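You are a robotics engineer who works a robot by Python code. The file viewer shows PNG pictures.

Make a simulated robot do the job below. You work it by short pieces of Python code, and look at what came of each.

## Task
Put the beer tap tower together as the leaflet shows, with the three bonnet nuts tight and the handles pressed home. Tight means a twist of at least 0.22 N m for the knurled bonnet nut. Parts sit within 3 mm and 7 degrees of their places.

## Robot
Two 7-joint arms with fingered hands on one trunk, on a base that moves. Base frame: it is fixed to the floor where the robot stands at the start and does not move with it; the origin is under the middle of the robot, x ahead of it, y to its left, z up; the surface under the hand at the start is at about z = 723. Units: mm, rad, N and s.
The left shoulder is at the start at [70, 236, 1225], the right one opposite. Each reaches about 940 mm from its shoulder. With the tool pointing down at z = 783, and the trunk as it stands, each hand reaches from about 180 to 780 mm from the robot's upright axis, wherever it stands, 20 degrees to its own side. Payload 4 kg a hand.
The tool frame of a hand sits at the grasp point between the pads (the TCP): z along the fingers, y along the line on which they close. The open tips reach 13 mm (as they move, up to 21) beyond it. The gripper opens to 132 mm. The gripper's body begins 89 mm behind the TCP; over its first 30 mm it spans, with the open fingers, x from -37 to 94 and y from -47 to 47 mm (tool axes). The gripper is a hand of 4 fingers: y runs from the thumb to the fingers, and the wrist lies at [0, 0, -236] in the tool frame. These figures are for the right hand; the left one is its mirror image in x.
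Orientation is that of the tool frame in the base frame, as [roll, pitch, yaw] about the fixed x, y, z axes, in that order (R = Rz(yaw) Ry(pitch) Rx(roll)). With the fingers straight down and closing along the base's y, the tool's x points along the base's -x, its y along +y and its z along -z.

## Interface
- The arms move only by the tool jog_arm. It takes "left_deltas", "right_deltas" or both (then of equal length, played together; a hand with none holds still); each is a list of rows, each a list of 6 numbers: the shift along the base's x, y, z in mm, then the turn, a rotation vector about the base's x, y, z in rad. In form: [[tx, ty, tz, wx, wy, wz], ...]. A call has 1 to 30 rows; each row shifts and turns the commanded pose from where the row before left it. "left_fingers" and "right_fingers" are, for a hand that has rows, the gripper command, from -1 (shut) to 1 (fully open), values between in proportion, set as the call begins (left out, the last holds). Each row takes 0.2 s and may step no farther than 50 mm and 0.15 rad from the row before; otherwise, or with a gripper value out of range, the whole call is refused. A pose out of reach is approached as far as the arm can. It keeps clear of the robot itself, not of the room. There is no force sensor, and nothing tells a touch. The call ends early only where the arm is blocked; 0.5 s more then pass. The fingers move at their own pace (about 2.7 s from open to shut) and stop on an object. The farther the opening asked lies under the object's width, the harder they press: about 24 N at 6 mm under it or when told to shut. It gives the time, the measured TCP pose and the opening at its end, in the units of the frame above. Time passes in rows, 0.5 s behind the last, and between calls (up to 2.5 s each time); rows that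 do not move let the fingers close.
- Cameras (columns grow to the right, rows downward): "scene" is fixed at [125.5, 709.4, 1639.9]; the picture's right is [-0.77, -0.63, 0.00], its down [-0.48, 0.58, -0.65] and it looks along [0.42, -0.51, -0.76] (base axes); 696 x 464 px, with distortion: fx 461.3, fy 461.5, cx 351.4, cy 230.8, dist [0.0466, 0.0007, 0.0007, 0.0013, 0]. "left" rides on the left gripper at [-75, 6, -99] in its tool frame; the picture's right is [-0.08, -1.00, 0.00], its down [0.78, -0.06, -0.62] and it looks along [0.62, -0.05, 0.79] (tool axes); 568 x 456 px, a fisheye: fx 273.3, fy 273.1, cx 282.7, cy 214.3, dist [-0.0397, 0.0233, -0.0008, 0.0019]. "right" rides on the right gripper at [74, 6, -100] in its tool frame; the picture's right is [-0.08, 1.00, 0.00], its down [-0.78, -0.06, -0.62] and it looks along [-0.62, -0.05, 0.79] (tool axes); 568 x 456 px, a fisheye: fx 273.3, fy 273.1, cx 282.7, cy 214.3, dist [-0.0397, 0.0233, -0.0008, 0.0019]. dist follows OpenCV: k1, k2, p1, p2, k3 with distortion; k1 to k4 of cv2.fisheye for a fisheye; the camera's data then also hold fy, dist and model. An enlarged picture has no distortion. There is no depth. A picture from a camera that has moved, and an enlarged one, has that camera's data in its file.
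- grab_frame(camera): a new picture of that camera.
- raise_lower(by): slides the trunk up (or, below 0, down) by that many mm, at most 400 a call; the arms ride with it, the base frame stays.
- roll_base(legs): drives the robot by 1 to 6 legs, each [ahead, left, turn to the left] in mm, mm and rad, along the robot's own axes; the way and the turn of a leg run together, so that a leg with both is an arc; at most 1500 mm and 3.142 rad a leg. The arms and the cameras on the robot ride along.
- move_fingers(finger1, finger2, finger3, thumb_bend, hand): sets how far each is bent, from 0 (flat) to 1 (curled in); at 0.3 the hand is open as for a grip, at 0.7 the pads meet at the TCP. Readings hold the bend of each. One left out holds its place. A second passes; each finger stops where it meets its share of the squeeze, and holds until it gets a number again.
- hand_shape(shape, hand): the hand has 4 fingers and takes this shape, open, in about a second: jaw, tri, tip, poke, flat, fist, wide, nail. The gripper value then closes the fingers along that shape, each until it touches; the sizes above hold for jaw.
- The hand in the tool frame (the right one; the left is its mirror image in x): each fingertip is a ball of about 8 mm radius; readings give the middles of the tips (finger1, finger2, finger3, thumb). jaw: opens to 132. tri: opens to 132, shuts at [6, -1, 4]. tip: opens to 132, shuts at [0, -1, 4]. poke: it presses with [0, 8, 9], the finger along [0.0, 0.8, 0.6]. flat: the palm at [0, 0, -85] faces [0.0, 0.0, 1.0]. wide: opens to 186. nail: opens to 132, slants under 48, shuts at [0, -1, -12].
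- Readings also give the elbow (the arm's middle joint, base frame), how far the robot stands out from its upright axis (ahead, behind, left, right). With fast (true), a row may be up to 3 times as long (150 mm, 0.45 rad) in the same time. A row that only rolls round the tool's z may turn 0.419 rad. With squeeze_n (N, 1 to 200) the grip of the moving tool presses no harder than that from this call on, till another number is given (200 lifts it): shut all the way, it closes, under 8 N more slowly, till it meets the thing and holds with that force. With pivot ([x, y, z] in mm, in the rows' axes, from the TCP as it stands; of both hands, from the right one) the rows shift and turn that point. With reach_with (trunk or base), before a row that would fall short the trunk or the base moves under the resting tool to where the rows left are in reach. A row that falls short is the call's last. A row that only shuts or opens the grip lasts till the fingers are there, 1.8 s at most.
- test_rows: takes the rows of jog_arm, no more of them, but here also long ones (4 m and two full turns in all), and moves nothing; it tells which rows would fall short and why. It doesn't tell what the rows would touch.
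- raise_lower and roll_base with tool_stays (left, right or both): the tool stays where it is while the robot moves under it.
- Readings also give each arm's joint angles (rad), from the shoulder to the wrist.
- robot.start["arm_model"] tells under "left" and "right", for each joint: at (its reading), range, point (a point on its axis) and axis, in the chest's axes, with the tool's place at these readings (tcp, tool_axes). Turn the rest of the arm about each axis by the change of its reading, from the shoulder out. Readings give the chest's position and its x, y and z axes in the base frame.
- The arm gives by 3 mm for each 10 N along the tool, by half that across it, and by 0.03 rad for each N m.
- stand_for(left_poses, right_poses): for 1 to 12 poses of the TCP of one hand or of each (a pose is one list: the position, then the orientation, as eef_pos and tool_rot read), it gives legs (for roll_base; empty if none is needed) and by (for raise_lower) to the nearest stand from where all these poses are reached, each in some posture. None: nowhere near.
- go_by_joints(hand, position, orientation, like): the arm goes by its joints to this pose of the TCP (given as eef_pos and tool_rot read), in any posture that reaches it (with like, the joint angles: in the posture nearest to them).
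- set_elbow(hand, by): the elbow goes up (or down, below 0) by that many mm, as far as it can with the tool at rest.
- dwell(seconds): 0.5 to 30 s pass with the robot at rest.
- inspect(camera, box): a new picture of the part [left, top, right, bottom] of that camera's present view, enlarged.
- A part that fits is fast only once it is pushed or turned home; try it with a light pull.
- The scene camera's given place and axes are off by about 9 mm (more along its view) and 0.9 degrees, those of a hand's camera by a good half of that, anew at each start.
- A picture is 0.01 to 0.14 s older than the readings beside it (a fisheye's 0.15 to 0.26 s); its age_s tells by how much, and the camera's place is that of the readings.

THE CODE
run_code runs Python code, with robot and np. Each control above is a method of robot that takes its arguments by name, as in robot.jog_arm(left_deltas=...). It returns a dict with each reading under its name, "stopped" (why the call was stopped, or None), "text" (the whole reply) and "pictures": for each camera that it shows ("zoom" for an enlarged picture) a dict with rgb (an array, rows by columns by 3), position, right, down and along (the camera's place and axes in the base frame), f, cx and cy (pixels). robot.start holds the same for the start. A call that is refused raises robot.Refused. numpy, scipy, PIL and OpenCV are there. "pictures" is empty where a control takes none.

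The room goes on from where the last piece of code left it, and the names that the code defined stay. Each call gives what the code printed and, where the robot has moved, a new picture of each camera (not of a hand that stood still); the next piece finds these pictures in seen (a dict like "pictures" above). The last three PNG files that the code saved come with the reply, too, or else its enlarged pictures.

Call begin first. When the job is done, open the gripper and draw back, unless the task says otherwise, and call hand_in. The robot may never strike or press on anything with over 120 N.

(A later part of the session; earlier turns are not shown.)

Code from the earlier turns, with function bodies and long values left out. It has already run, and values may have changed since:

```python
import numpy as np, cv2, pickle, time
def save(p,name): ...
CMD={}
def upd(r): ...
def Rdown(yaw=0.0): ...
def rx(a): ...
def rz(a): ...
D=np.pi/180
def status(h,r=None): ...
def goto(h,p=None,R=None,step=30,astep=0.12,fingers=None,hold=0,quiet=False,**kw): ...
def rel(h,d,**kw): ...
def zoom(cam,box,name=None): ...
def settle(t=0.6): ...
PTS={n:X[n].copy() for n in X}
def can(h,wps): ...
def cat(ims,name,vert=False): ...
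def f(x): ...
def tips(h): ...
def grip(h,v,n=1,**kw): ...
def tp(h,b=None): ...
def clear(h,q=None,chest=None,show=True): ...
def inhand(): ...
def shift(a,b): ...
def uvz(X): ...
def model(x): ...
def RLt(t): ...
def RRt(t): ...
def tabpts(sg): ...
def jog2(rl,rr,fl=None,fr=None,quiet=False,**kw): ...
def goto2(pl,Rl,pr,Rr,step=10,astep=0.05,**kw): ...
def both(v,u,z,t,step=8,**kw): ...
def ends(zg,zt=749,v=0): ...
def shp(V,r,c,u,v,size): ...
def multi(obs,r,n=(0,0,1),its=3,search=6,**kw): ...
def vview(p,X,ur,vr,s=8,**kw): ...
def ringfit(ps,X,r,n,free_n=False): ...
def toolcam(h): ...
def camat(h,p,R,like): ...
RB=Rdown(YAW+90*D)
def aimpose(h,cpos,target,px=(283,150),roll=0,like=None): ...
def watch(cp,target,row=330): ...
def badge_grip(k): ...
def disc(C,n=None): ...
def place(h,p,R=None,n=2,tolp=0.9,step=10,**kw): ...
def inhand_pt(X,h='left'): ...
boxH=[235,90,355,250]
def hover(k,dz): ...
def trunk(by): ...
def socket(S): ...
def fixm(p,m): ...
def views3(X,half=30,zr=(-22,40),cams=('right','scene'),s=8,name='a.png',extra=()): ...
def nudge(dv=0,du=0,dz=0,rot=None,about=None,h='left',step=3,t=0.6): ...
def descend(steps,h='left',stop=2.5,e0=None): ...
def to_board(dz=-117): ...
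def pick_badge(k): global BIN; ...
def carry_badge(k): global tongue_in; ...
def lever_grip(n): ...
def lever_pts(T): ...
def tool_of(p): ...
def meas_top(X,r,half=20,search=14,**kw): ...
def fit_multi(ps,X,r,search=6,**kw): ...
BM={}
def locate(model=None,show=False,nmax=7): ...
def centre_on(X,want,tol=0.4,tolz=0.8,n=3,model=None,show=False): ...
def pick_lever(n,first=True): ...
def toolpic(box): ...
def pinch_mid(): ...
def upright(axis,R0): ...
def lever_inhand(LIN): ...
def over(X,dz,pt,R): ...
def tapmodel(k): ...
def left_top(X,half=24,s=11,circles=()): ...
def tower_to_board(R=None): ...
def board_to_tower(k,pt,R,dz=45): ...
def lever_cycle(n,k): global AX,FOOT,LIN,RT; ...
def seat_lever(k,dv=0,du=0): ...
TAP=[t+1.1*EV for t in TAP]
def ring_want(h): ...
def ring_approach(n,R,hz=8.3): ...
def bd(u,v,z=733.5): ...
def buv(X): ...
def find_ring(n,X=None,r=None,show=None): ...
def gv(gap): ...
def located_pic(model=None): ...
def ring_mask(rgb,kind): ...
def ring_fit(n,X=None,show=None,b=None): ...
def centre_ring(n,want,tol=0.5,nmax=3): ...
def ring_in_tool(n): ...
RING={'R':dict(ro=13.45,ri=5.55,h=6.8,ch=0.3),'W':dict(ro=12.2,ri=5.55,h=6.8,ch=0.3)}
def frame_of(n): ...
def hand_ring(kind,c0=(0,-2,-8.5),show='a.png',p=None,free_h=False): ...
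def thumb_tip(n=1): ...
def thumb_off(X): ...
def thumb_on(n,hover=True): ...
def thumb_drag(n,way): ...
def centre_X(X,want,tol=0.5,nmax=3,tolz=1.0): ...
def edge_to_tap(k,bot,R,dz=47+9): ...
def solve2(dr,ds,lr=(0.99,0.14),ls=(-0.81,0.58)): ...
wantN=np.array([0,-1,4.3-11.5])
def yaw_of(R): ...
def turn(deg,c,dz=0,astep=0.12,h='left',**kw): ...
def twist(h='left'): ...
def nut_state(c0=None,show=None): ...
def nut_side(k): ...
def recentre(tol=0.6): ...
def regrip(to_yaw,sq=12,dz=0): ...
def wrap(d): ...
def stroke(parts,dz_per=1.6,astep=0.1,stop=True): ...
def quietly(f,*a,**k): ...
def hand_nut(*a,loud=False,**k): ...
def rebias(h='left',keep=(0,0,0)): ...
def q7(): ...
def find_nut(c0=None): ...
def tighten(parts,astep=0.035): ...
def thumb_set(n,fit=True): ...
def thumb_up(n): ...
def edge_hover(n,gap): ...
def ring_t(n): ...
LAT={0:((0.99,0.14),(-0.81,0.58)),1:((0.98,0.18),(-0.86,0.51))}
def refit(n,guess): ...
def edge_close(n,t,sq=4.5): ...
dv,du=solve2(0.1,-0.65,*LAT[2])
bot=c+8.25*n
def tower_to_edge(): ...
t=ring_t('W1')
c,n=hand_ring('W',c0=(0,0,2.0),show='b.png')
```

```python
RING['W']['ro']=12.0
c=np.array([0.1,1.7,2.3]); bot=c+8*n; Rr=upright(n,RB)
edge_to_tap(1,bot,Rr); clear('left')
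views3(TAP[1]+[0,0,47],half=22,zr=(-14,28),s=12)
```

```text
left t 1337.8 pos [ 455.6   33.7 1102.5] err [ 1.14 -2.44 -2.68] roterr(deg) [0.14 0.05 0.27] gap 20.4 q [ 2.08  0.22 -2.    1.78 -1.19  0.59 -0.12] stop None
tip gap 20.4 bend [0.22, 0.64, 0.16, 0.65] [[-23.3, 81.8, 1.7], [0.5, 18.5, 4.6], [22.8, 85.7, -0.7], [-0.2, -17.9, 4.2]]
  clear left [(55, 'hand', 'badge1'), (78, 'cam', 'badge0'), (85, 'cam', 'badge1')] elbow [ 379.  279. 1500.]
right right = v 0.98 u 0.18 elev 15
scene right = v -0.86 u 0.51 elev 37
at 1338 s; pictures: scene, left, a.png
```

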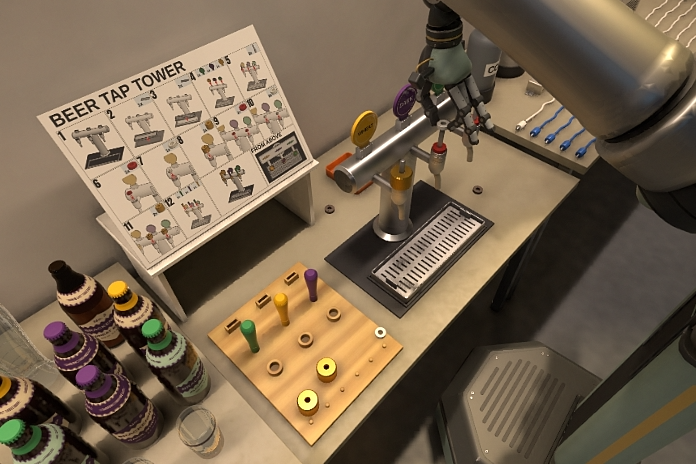

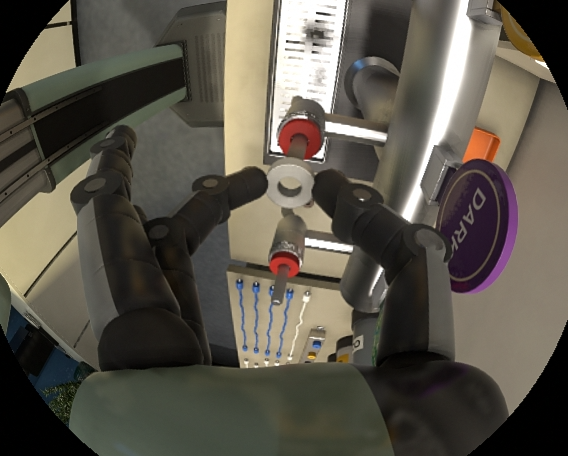

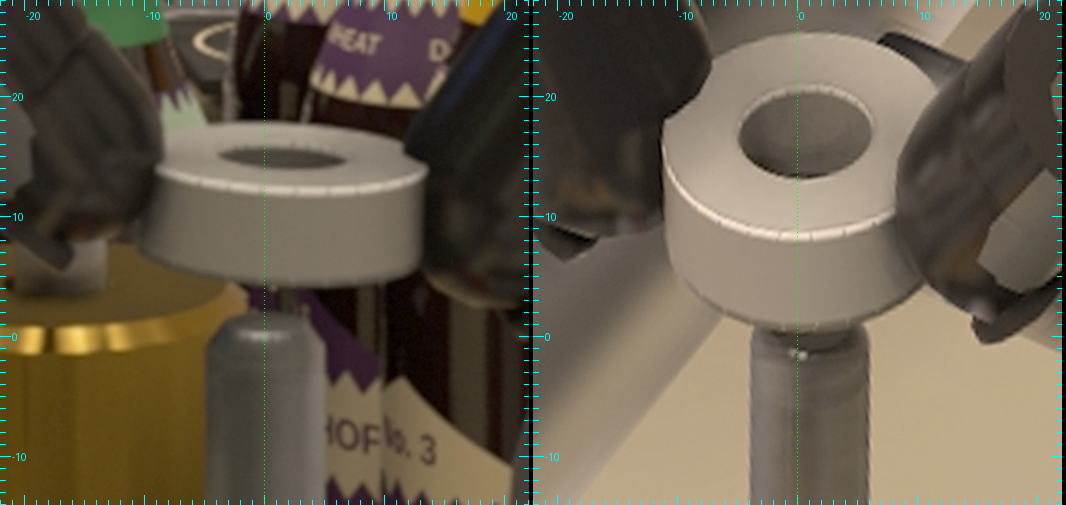

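```python
dv,du=solve2(1.25,0.0,*LAT[1])
nudge(dv,du,-3,rot=[0,-1.5,0],about=bot)
views3(TAP[1]+[0,0,47],half=20,zr=(-14,22),s=13)
```

```text
part is off by v 0.97 u 1.64
left t 1339.2 pos [ 454.8   36.9 1102.4] err [ 1.44 -0.95  0.17] roterr(deg) [ 0.06 -0.12  0.26] gap 20.4 q [ 2.08  0.24 -2.    1.82 -1.18  0.55 -0.09] stop None
right right = v 0.98 u 0.18 elev 15
scene right = v -0.86 u 0.51 elev 37
at 1339 s; pictures: scene, a.png
```

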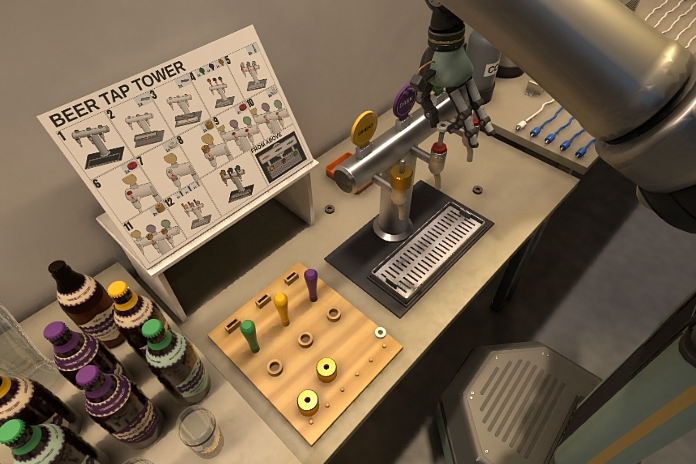

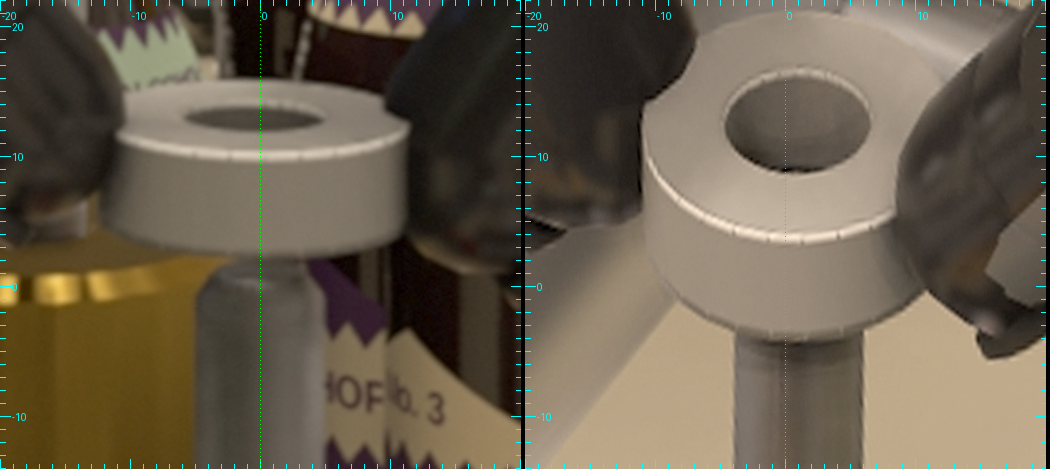

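```python
nudge(0.25,0.45,-2)
hit=descend([4,4,5])
if not hit:
    descend([13,12]); tips('left')
    views3(TAP[1]+[0,0,8],half=24,zr=(-18,24),s=9,name='b.png')
    grip('left',gv(38),n=3,squeeze_n=12)
    rel('left',[0,0,66],step=14,quiet=True); settle(0.5)
views3(TAP[1]+[0,0,0],half=26,zr=(-20,56),s=8)
```

```text
left t 1340.2 pos [ 454.6   37.3 1099.7] err [ 1.03 -0.09 -0.53] roterr(deg) [ 0.06 -0.12  0.26] gap 20.4 q [ 2.08  0.23 -2.    1.82 -1.18  0.55 -0.09] stop None
  z 1095.2 lag -0.8 xy err [ 0.98 -0.67] gap 20.4
  z 1090.8 lag -1.2 xy err [ 0.45 -1.13] gap 20.4
  z 1086.7 lag -0.3 xy err [ 0.02 -1.58] gap 18.7
  z 1072.6 lag -1.1 xy err [ 0.61 -1.16] gap 19.9
  z 1060.8 lag -0.9 xy err [ 0.35 -2.48] gap 19.9
tip gap 19.9 bend [0.22, 0.63, 0.16, 0.65] [[-23.3, 81.8, 1.7], [0.1, 20.3, 4.2], [22.8, 85.7, -0.7], [-0.9, -17.1, 2.9]]
right right = v 0.98 u 0.18 elev 20
scene right = v -0.86 u 0.51 elev 39
right right = v 0.98 u 0.18 elev 21
scene right = v -0.86 u 0.51 elev 39
at 1352 s; pictures: scene, left, b.png, a.png
```

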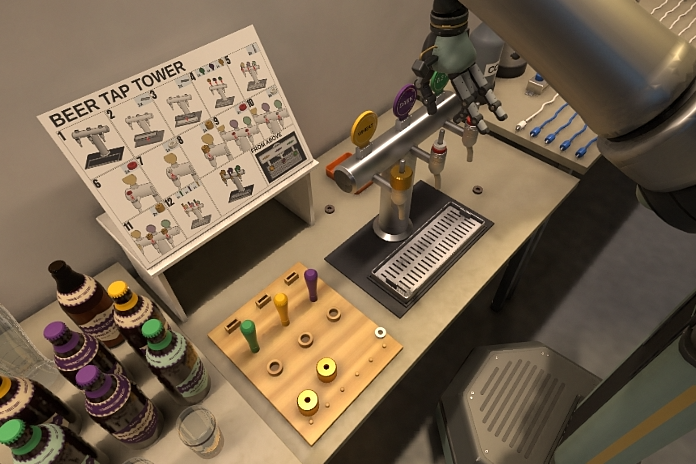

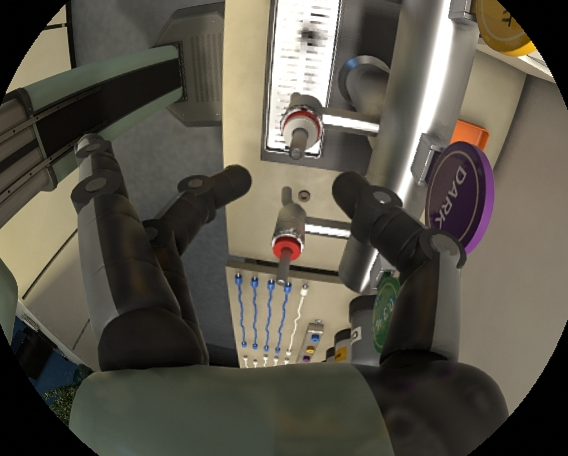

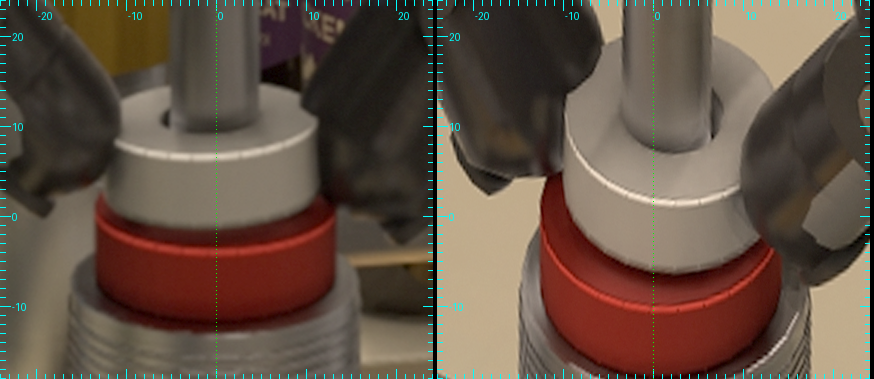

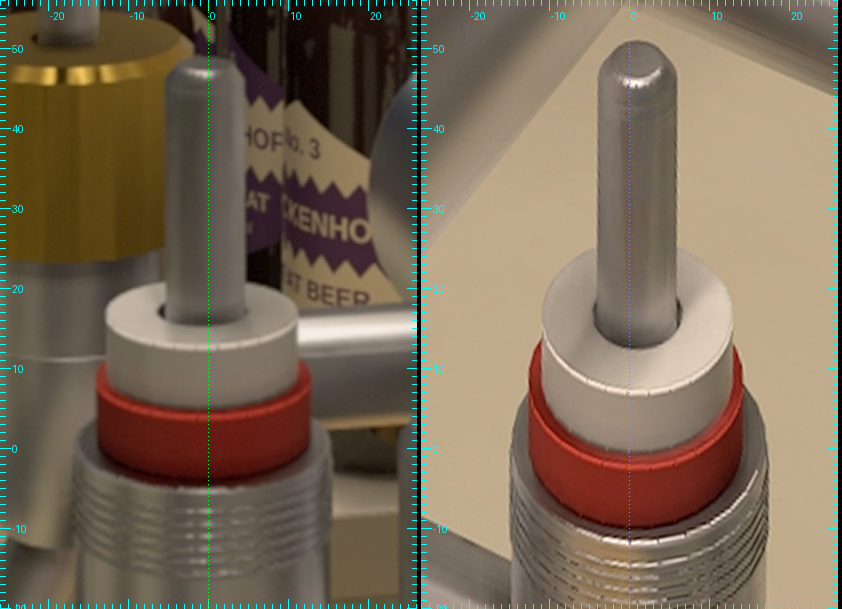

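```python
tower_to_edge()
wantE=np.array([0,0.3,2.0])
edge_hover('W2',33); t=ring_t('W2'); clear('left'); save(zoom('left',boxH),'a.png')
```

```text
rebiased [388.21 298.78 770.02]
  locate: nothing seen
  ring W2 [388.34 299.68 740.45] moved [ 0.29 -0.02  0.  ] rms 0.10
left placed [387.93 298.91 754.46] err [-0.47 -0.17  1.08] rot [0.01 0.02 0.23] cmd off [ 0. -0. -0.]
  locate: nothing seen
  ring W2 [387.44 299.9  740.45] moved [-0.9   0.22  0.  ] rms 0.10
  in tool [ 0.38 -1.17 14.01]
  locate: nothing seen
  ring W2 [387.96 299.78 740.45] moved [-0.38  0.09  0.  ] rms 0.10
  in tool [ 0.83 -0.69 11.3 ]
  locate: nothing seen
  in tool [0.62 0.07 5.79] z 746.2 cmd 744.4
  clear left [(65, 'fore', 'tap0'), (66, 'hand', 'tap0'), (70, 'hand', 'spout0')] elbow [ 324.  452. 1245.]
at 1365 s; pictures: scene, left, b.png, a.png
```

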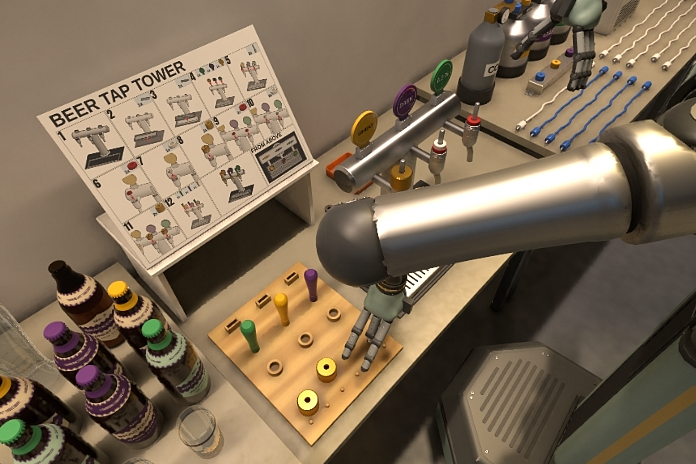

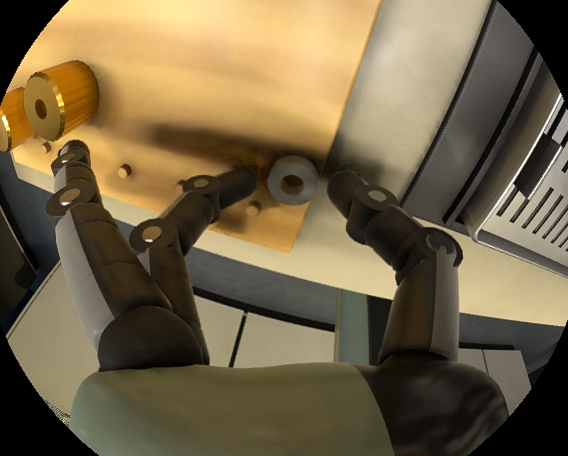

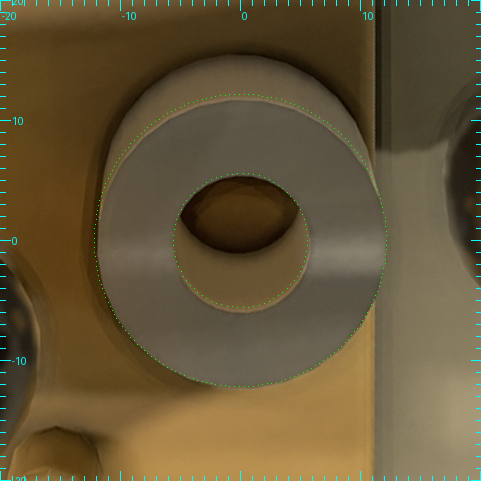

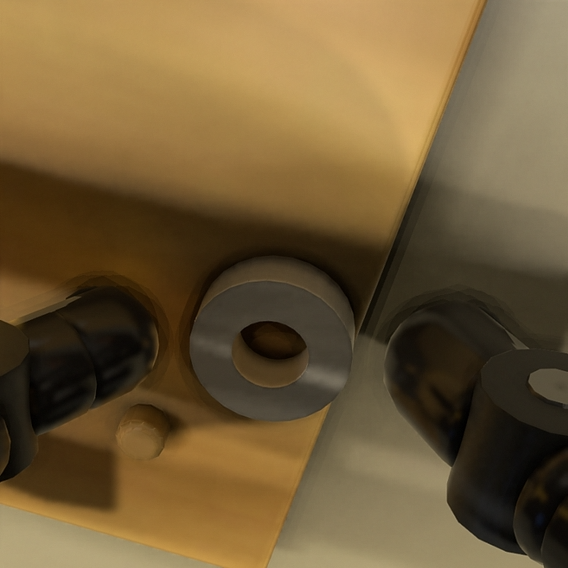

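```python
wantE=np.array([0,1.3,2.0])
edge_close('W2',t,sq=5)
c,n=hand_ring('W',c0=(0,1,2.2),show='b.png')
```

```text
locate: nothing seen
  in tool [ 0.38 -0.12  2.92] z 743.4 cmd 741.5
  locate: nothing seen
  in tool [0.19 0.49 1.69] z 742.0 cmd 740.7
   picture shift [-0.5 -0.2]
tip gap 20.7 bend [0.02, 0.63, 0.01, 0.63] [[-23.2, 101.8, -12.1], [-0.2, 19.4, 5.7], [23.0, 103.7, -12.3], [0.2, -22.6, 4.4]]
tip gap 19.0 bend [0.2, 0.65, 0.15, 0.63] [[-23.2, 85.2, -0.1], [-0.4, 15.4, 5.2], [22.6, 88.8, -2.1], [0.3, -21.4, 2.6]]
tip gap 19.0 bend [0.22, 0.65, 0.2, 0.63] [[-22.9, 81.5, 1.6], [-0.4, 15.4, 5.2], [23.1, 84.2, 0.3], [0.3, -21.4, 2.6]]
  held ring top [ 0.59 -1.43  1.74] axis tilt deg [-0.53 -7.76] h 8.00 rms 0.045
at 1372 s; pictures: scene, left, a.png, b.png
```

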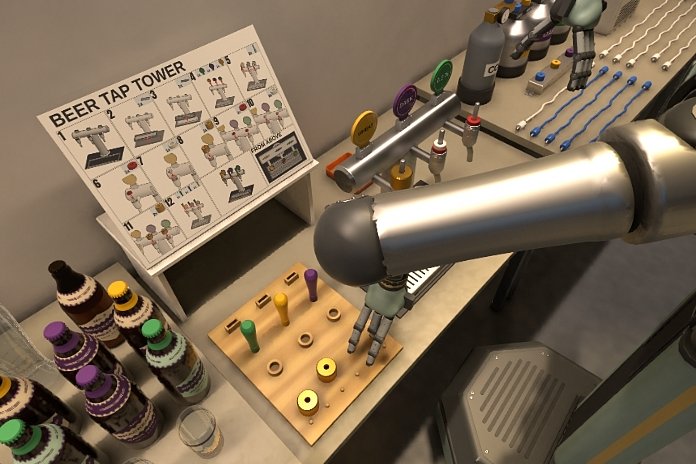

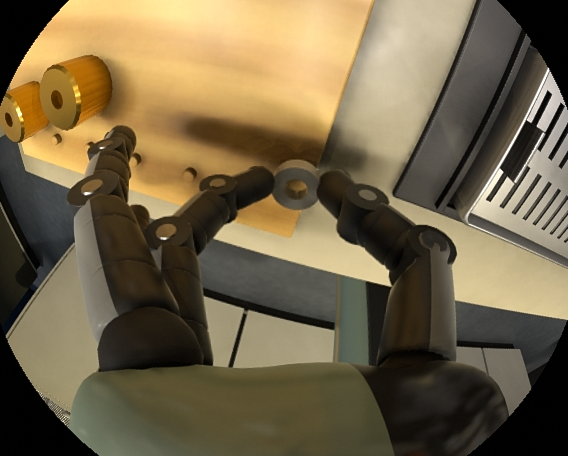

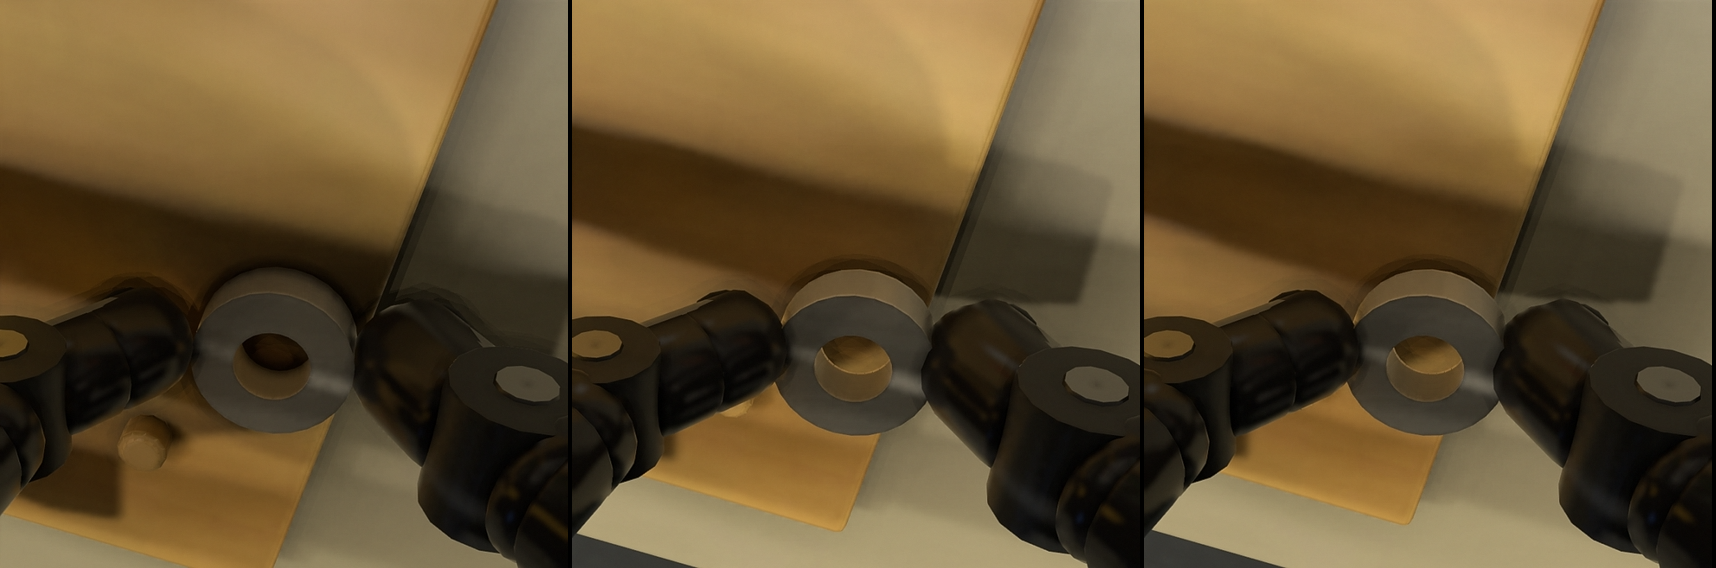

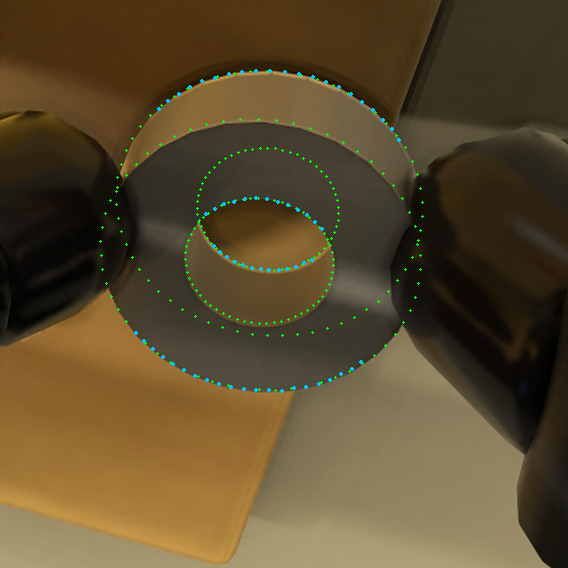

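```python
bot=c+8*n; Rr=upright(n,RB)
edge_to_tap(2,bot,Rr); clear('left')
views3(TAP[2]+[0,0,47],half=22,zr=(-14,28),s=12)
```

```text
left t 1386.6 pos [ 441.1  -83.5 1105.9] err [-0.76 -0.71  0.78] roterr(deg) [ 0.01  0.06 -0.07] gap 18.0 q [ 2.05 -0.05 -1.92  1.6  -1.17  0.6   0.02] stop None
tip gap 18.0 bend [0.22, 0.65, 0.21, 0.63] [[-22.9, 81.5, 1.6], [0.8, 16.8, 6.3], [23.5, 82.7, 0.3], [0.3, -20.5, 2.7]]
  clear left [(63, 'hand', 'badge2'), (84, 'cam', 'badge1'), (88, 'hand', 'tap2')] elbow [ 381.  183. 1493.]
right right = v 0.97 u 0.26 elev 21
scene right = v -0.90 u 0.44 elev 33
at 1387 s; pictures: scene, left, a.png
```

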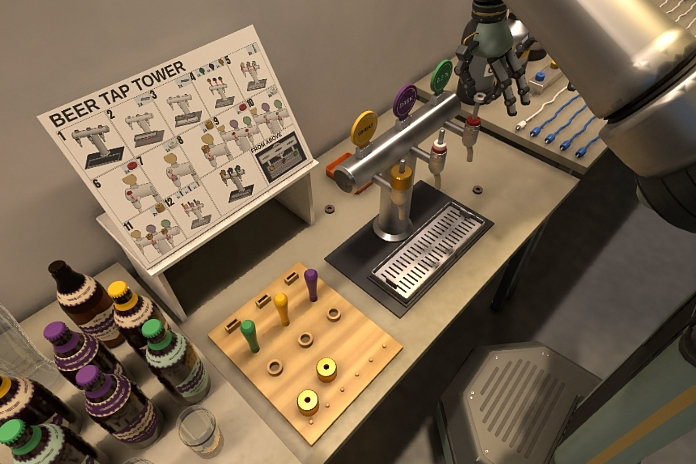

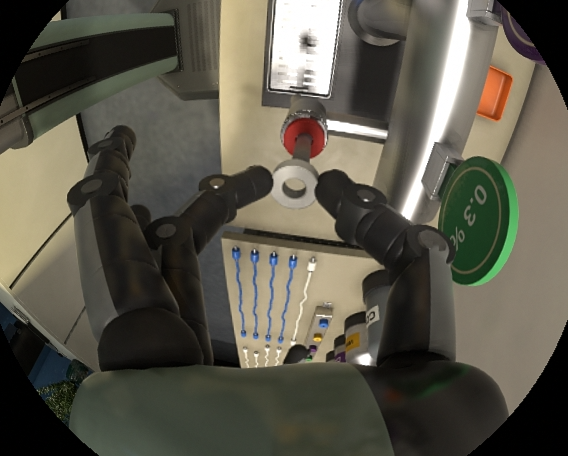

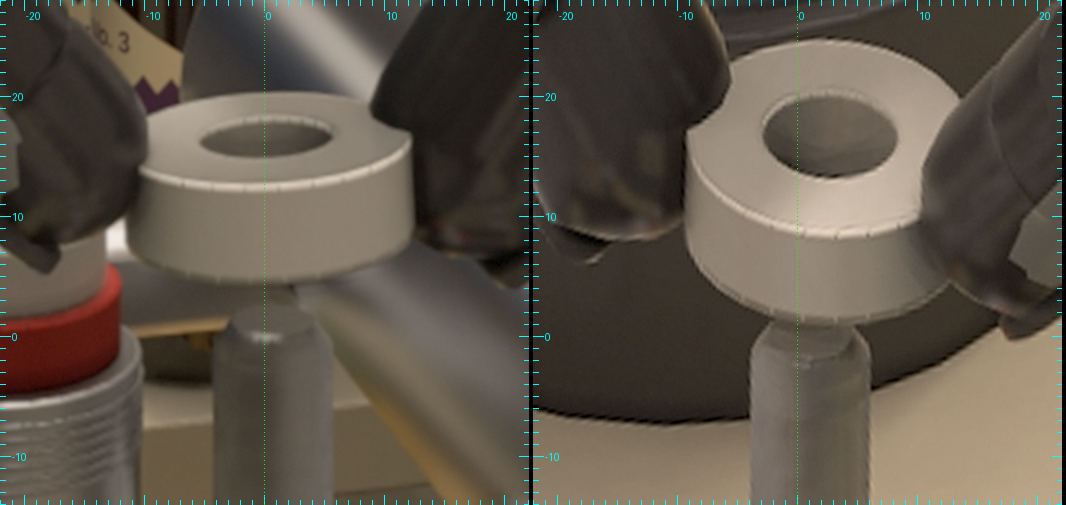

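```python
dv,du=solve2(-0.2,1.55,*LAT[2])
nudge(dv,du,-4,rot=[0,1.3,0],about=bot)
views3(TAP[2]+[0,0,47],half=20,zr=(-14,22),s=13)
```

```text
part is off by v -0.75 u 1.99
left t 1388.1 pos [ 443.2  -80.8 1102.7] err [0.21 0.06 1.56] roterr(deg) [0.29 0.12 0.03] gap 18.0 q [ 2.04 -0.06 -1.93  1.58 -1.17  0.62 -0.01] stop None
right right = v 0.97 u 0.26 elev 21
scene right = v -0.90 u 0.44 elev 33
at 1388 s; pictures: scene, left, a.png
```

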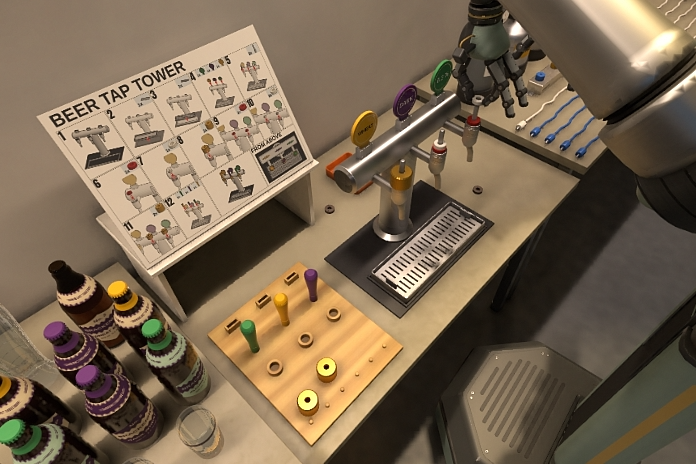

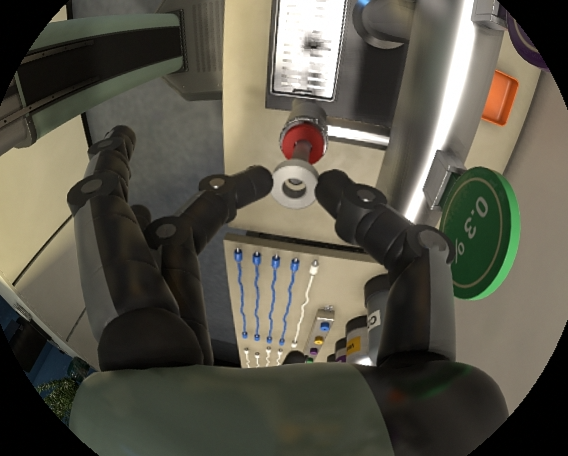

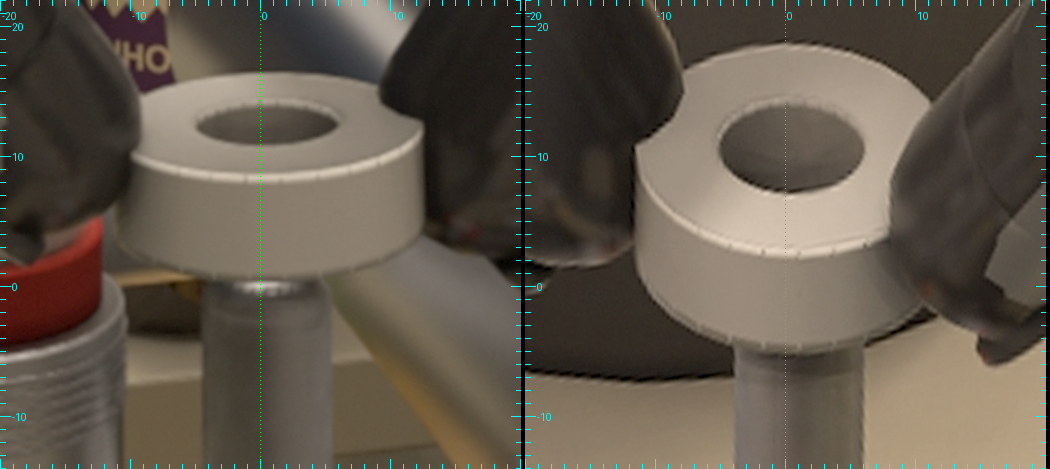

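```python
nudge(-0.37,0.6,-1.5)
hit=descend([4,4,5])
if not hit:
    descend([13,11.5]); tips('left')
    views3(TAP[2]+[0,0,8],half=24,zr=(-18,24),s=9,name='b.png')
    grip('left',gv(38),n=3,squeeze_n=12)
    rel('left',[0,0,66],step=14,quiet=True); settle(0.5)
views3(TAP[2]+[0,0,0],half=26,zr=(-20,56),s=8)
```

```text
left t 1389.3 pos [ 442.7  -82.  1101. ] err [ 0.13 -0.57  1.36] roterr(deg) [ 0.22  0.01 -0.09] gap 18.0 q [ 2.04 -0.06 -1.93  1.57 -1.17  0.62 -0.01] stop None
  z 1097.5 lag 0.5 xy err [-0.24 -0.56] gap 18.0
  z 1093.7 lag 0.6 xy err [ 0.04 -0.28] gap 18.0
  z 1087.9 lag -0.1 xy err [ 0.62 -0.53] gap 18.0
  z 1074.6 lag -0.3 xy err [ 0.33 -1.13] gap 18.0
  z 1062.9 lag -0.6 xy err [-0.17 -0.19] gap 18.0
tip gap 18.0 bend [0.22, 0.65, 0.21, 0.63] [[-22.9, 81.5, 1.6], [0.8, 16.8, 6.3], [23.5, 82.7, 0.3], [0.3, -20.5, 2.7]]
right right = v 0.97 u 0.26 elev 27
scene right = v -0.90 u 0.44 elev 35
right right = v 0.97 u 0.26 elev 29
scene right = v -0.90 u 0.44 elev 36
at 1400 s; pictures: scene, left, b.png, a.png
```

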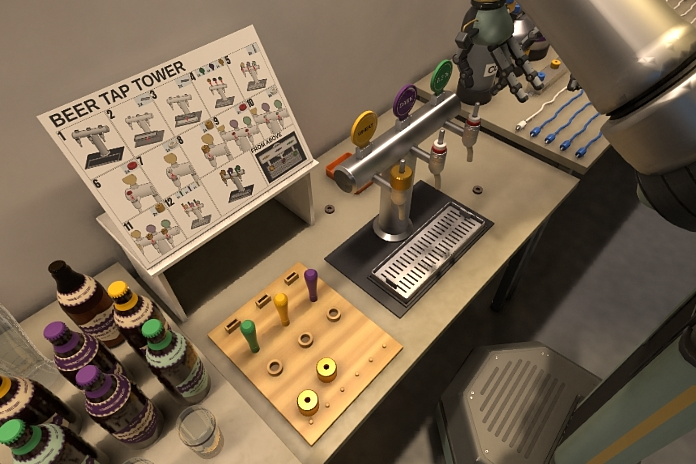

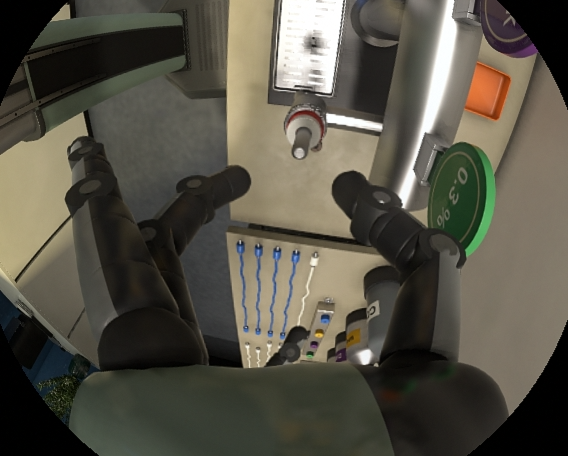

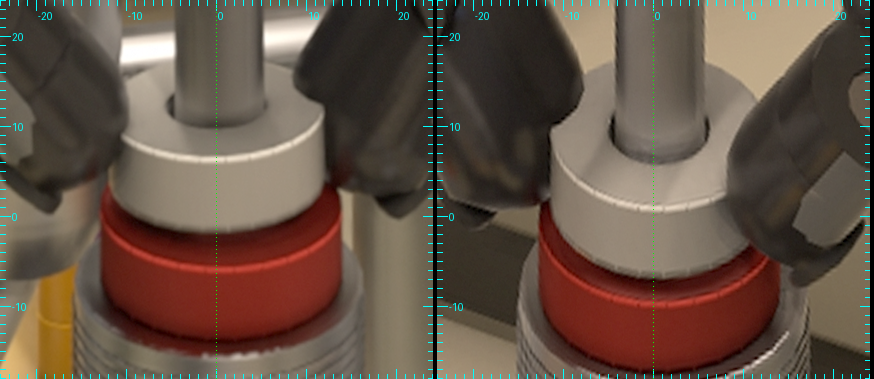

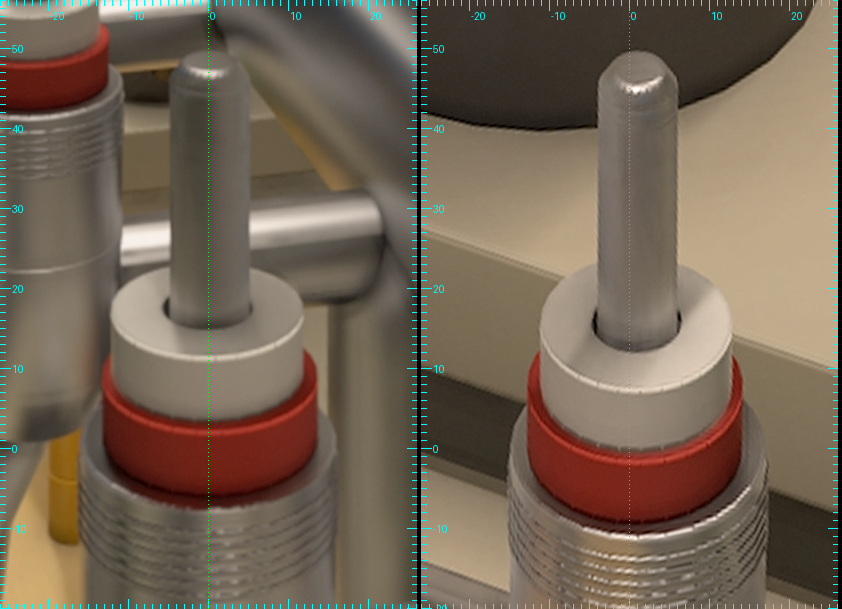

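```python
def nut_pick(n):
    X=PTS[n]; gp=X-RB@wantN
    goto('left',gp+[0,0,110],RB,quiet=True)
    upd(robot.hand_shape(shape='jaw',hand='left'))
    goto('left',gp+[0,0,75],RB,fingers=gv(56),quiet=True,squeeze_n=12); settle(1.0); goto('left',gp+[0,0,32],RB,step=20,quiet=True); rebias(); tips('left')
    t=centre_X(X,wantN+[0,0,32],nmax=2)
    rel('left',[0,0,-(t[2]-wantN[2])+2],step=8,quiet=True); settle(0.5)
    t=centre_X(X,wantN+[0.3,-0.5,0.7],nmax=3,tol=0.45)
    grip('left',-1,n=3,squeeze_n=12); settle(1.0); tips('left')
    BM.pop(n,None)
    rel('left',[0,0,20],step=8,quiet=True); settle(0.5); tips('left')
    c,n_=find_nut(); hand_nut(c0=c,loud=True,show='b.png'); return c,n_
tower_to_board(RB)
c,n=nut_pick('N2')
```

```text
left t 1406.4 pos [481.8 398.8 980.9] err [ 1.8 -1.2  0.9] roterr(deg) [-0.05  0.15  0.31] gap 37.9 q [ 1.99  1.07 -2.29  1.83 -1.18  0.1  -0.94] stop None
rebiased [420.79 437.7  787.75]
jaw gap 56.3 bend [0.53, 0.53, 0.53, 0.53] [[-22.6, 36.2, 4.9], [0.5, 35.9, 5.0], [23.1, 35.8, 4.8], [0.5, -38.2, 3.7]]
  locate [('N1', 0.02), ('N2', 0.03)] shift [ 0.26  0.33 -0.85] [ 0.03 -0.01  0.01]
  in tool [-0.41  0.34 24.5 ]
  locate [('N1', 0.03), ('N2', 0.01)] shift [-0.49  0.34  0.17] [0.01 0.02 0.01]
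  in tool [-0.68 -0.93 24.53]
  locate [('N1', 0.03), ('N2', 0.02)] shift [-0.47 -0.44 -0.44] [-0.    0.02  0.02]
  in tool [-0.03 -1.01 -4.34]
  locate [('N1', 0.03), ('N2', 0.02)] shift [-0.31  0.56  0.21] [0.01 0.01 0.02]
  in tool [ 0.43 -1.35 -6.16]
jaw gap 29.3 bend [0.68, 0.6, 0.67, 0.58] [[-22.4, 11.2, 5.2], [0.2, 25.3, 4.4], [23.0, 14.1, 4.9], [0.1, -28.3, 3.4]]
jaw gap 27.8 bend [0.68, 0.6, 0.67, 0.58] [[-22.4, 11.2, 5.2], [0.2, 25.3, 4.4], [22.9, 12.5, 4.8], [0.1, -28.3, 3.4]]
  nut top [ 0.49 -1.29 -6.48] axis tilt deg [-1.13 -0.94] median res 0.018
at 1421 s; pictures: scene, left, b.png
```

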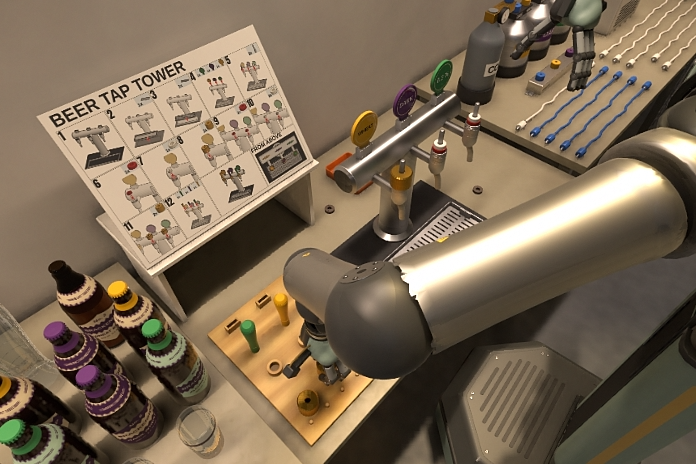

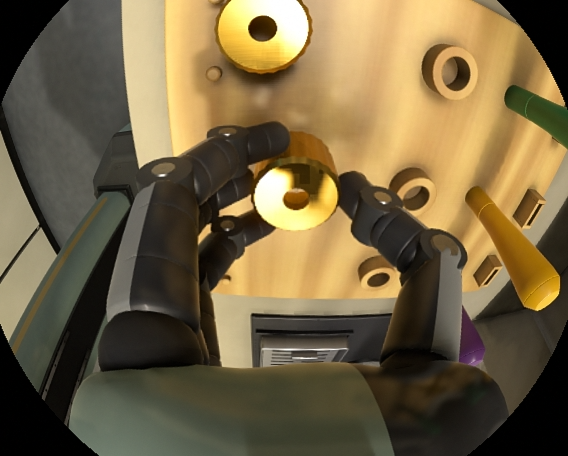

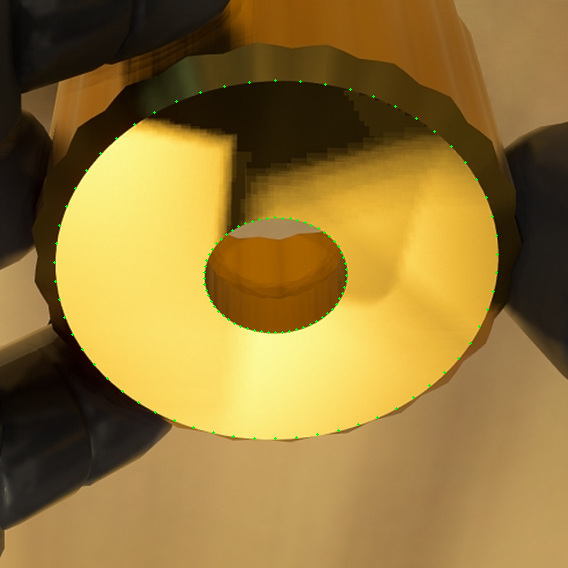

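```python
def nut_to_tap(k,c,n):
    n=np.array([0.5*n[0],n[1],n[2]]); n/=np.linalg.norm(n)
    botN=c+30*n; Rn=upright(n,RB)
    p=CMD['left'][0]; goto('left',[p[0],p[1],900],RB,step=20,quiet=True); goto('left',[425,320,1135],Rn,step=25,quiet=True)
    hv=over(TAP[k],47+7,botN,Rn); goto('left',[hv[0]-4,hv[1],1135],Rn,step=20,quiet=True); goto('left',hv,Rn,step=8,quiet=True); settle(0.6); status('left'); tips('left')
    c,n=find_nut(c); a,Ra=tp('left'); print('nut',c,'axis in base',Ra@n/D)
    views3(TAP[k]+[0,0,47],half=30,zr=(-16,48),s=8); return c,n
c,n=nut_to_tap(1,c,n)
```

```text
left t 1431.4 pos [ 450.9   35.6 1117.1] err [-0.14 -1.15  0.37] roterr(deg) [0.12 0.17 0.41] gap 27.5 q [ 2.13  0.29 -1.96  1.95 -1.16  0.44  0.01] stop None
jaw gap 27.5 bend [0.68, 0.6, 0.67, 0.58] [[-23.2, 10.8, 5.7], [0.2, 25.3, 4.4], [22.9, 12.5, 4.8], [0.1, -28.3, 3.4]]
nut [ 0.34 -1.3  -6.33] axis in base [ -0.03  -0.48 -57.29]
right right = v 0.98 u 0.18 elev 15
scene right = v -0.86 u 0.51 elev 37
at 1431 s; pictures: scene, left, a.png
```

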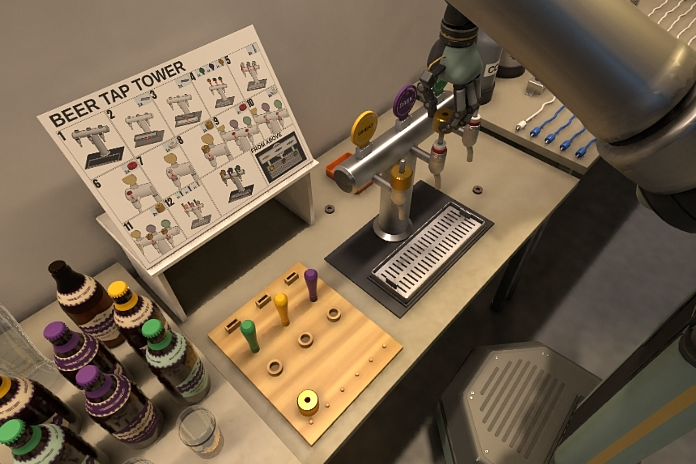

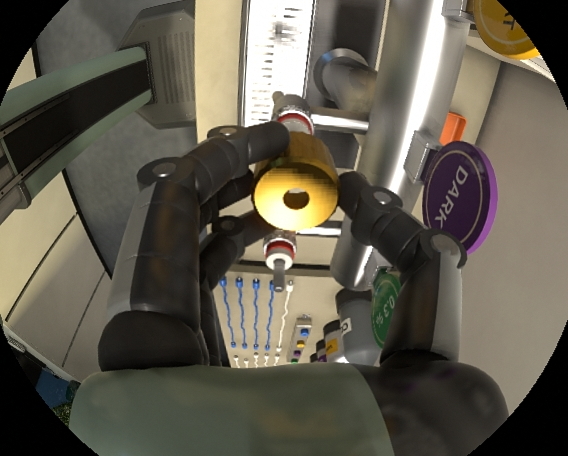

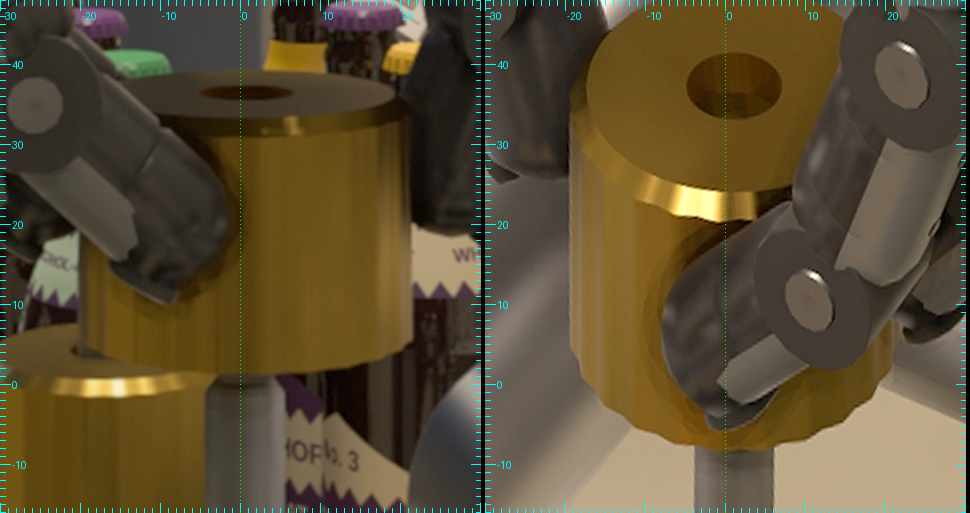

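```python
dv,du=solve2(0.4,0.0,*LAT[1])
nudge(dv,du,-22,rot=[0.4,0,0],about=c+30*n,step=6)
hit=descend([5,4,4,8,8]); print(hit); tips('left')
views3(TAP[1],half=28,zr=(-20,52),s=8)
```

```text
part is off by v 0.31 u 0.53
left t 1433.1 pos [ 450.9   35.4 1095.5] err [ 0.13 -1.73  0.76] roterr(deg) [-0.02 -0.13  0.42] gap 27.7 q [ 2.09  0.27 -1.98  1.95 -1.14  0.38  0.02] stop None
  z 1090.5 lag 0.0 xy err [ 0.92 -2.05] gap 27.7
  z 1086.7 lag 0.2 xy err [-0.13 -0.2 ] gap 27.7
  z 1082.4 lag -0.1 xy err [-0.13  0.03] gap 27.7
  z 1075.1 lag 0.6 xy err [ 0.34 -0.23] gap 27.7
  z 1066.6 lag 0.1 xy err [-0.64  0.49] gap 27.7
False
jaw gap 27.7 bend [0.68, 0.6, 0.67, 0.58] [[-23.2, 10.8, 5.7], [0.2, 25.3, 4.4], [22.9, 12.5, 4.8], [0.1, -28.3, 3.4]]
right right = v 0.98 u 0.18 elev 21
scene right = v -0.86 u 0.51 elev 39
at 1440 s; pictures: scene, left, a.png
```

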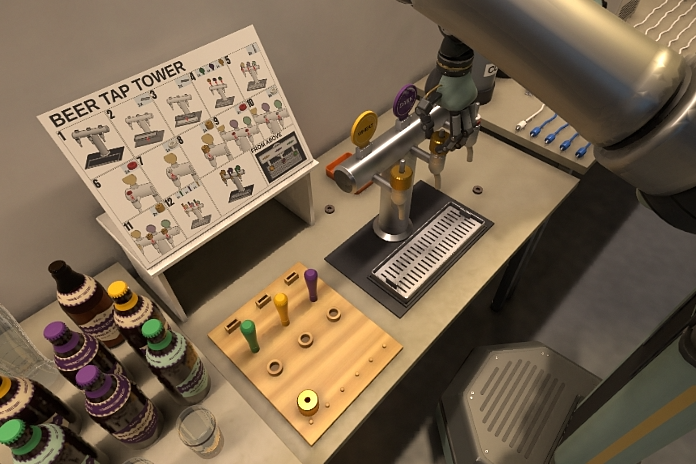

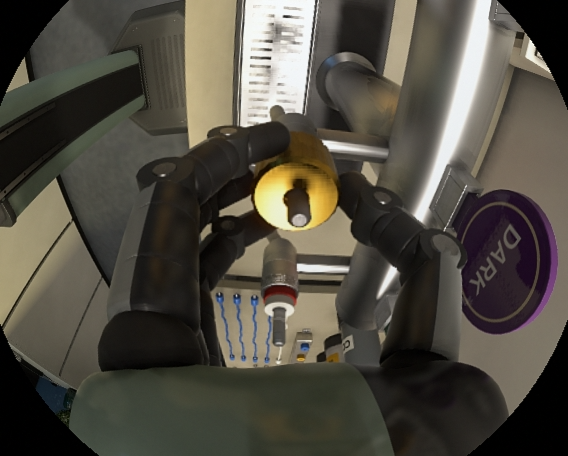

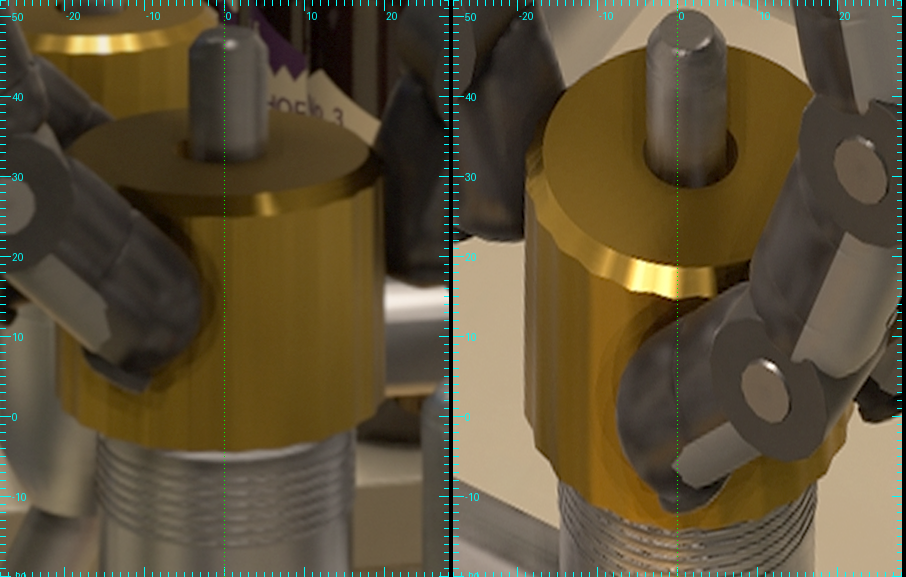

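```python
nudge(0.65,0,-2.0)
hit=descend([2,2,1.5,1.2,1.2,1.2],stop=1.3,e0=0.8); print(hit)
cN,nN=find_nut(c); print(cN)
p,R=CMD['left']; A=p+R@cN
print([ (y,can('left',[(A+rz((y-85.5)*D)@(p-A),rz((y-85.5)*D)@R)])) for y in (45,150,200,230,240)])
ims=[nut_side(1)]
stroke([37.5],astep=0.08); clear('left'); ims.append(nut_side(1))
def regrip(to_yaw,sq=12,dz=0):
    grip('left',gv(54),n=2,squeeze_n=max(sq,12)); 
    turn(to_yaw-yaw_of(CMD['left'][1]),cN,dz=dz,astep=0.148); settle(0.5); recentre(); quietly(rebias)
    grip('left',-1,n=3,squeeze_n=sq); settle(0.6)
regrip(230,dz=1.2); clear('left'); status('left'); rel('left',[0,0,-1.0],quiet=True)
hit=stroke([52.5,52.5,37.5,37.5]); ims.append(nut_side(1)); cat(ims,'a.png')
```

```text
left t 1441.5 pos [ 450.3   36.5 1064.4] err [-1.12 -0.58  0.66] roterr(deg) [ 0.03 -0.25  0.36] gap 27.7 q [ 2.03  0.26 -2.01  1.95 -1.12  0.32  0.02] stop None
  z 1063.5 lag 1.0 xy err [-0.    0.07] gap 27.7
  z 1061.0 lag 0.5 xy err [-1.09 -0.08] gap 27.5
  z 1059.7 lag 0.6 xy err [-0.42  0.04] gap 27.5
  z 1059.3 lag 1.5 xy err [-0.4   0.05] gap 27.5
True
[ 0.27 -1.08 -6.62]
[(45, True), (150, True), (200, True), (230, True), (240, True)]
start knurl 6.1 twist 0.35
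yaw 48 twist -0.07 z 1058.7 lag 1.8 xy [-0.92  0.29] knurl 6.1 change -0.1 (0.08)
  clear left [(39, 'cam', 'badge0'), (40, 'hand', 'badge1'), (41, 'cam', 'badge1')] elbow [ 379.  283. 1498.]
  clear left [(41, 'hand', 'badge1'), (41, 'hand', 'tap1'), (75, 'cam', 'tap1')] elbow [ 394.  304. 1454.]
left t 1460.6 pos [ 453.9   35.  1058.4] err [ 0.54 -0.67 -0.66] roterr(deg) [-0.04  0.21 -0.04] gap 28.0 q [ 1.93  0.29 -1.9   1.95 -1.23  0.22  2.51] stop None
start knurl -7.0 twist -0.07
yaw 178 twist 0.03 z 1058.1 lag 0.2 xy [-0.99 -0.72] knurl -6.6 change 0.5 (0.12)
yaw 125 twist 0.15 z 1057.7 lag 0.1 xy [-0.32 -0.66] knurl -6.4 change 0.2 (0.12)
yaw 88 twist 0.11 z 1057.6 lag 0.2 xy [-0.82 -0.67] knurl -6.1 change 0.3 (0.12)
yaw 50 twist 0.25 z 1056.9 lag -0.4 xy [-0.26 -0.12] knurl -5.8 change 0.3 (0.09)
at 1471 s; pictures: scene, left, a.png
```

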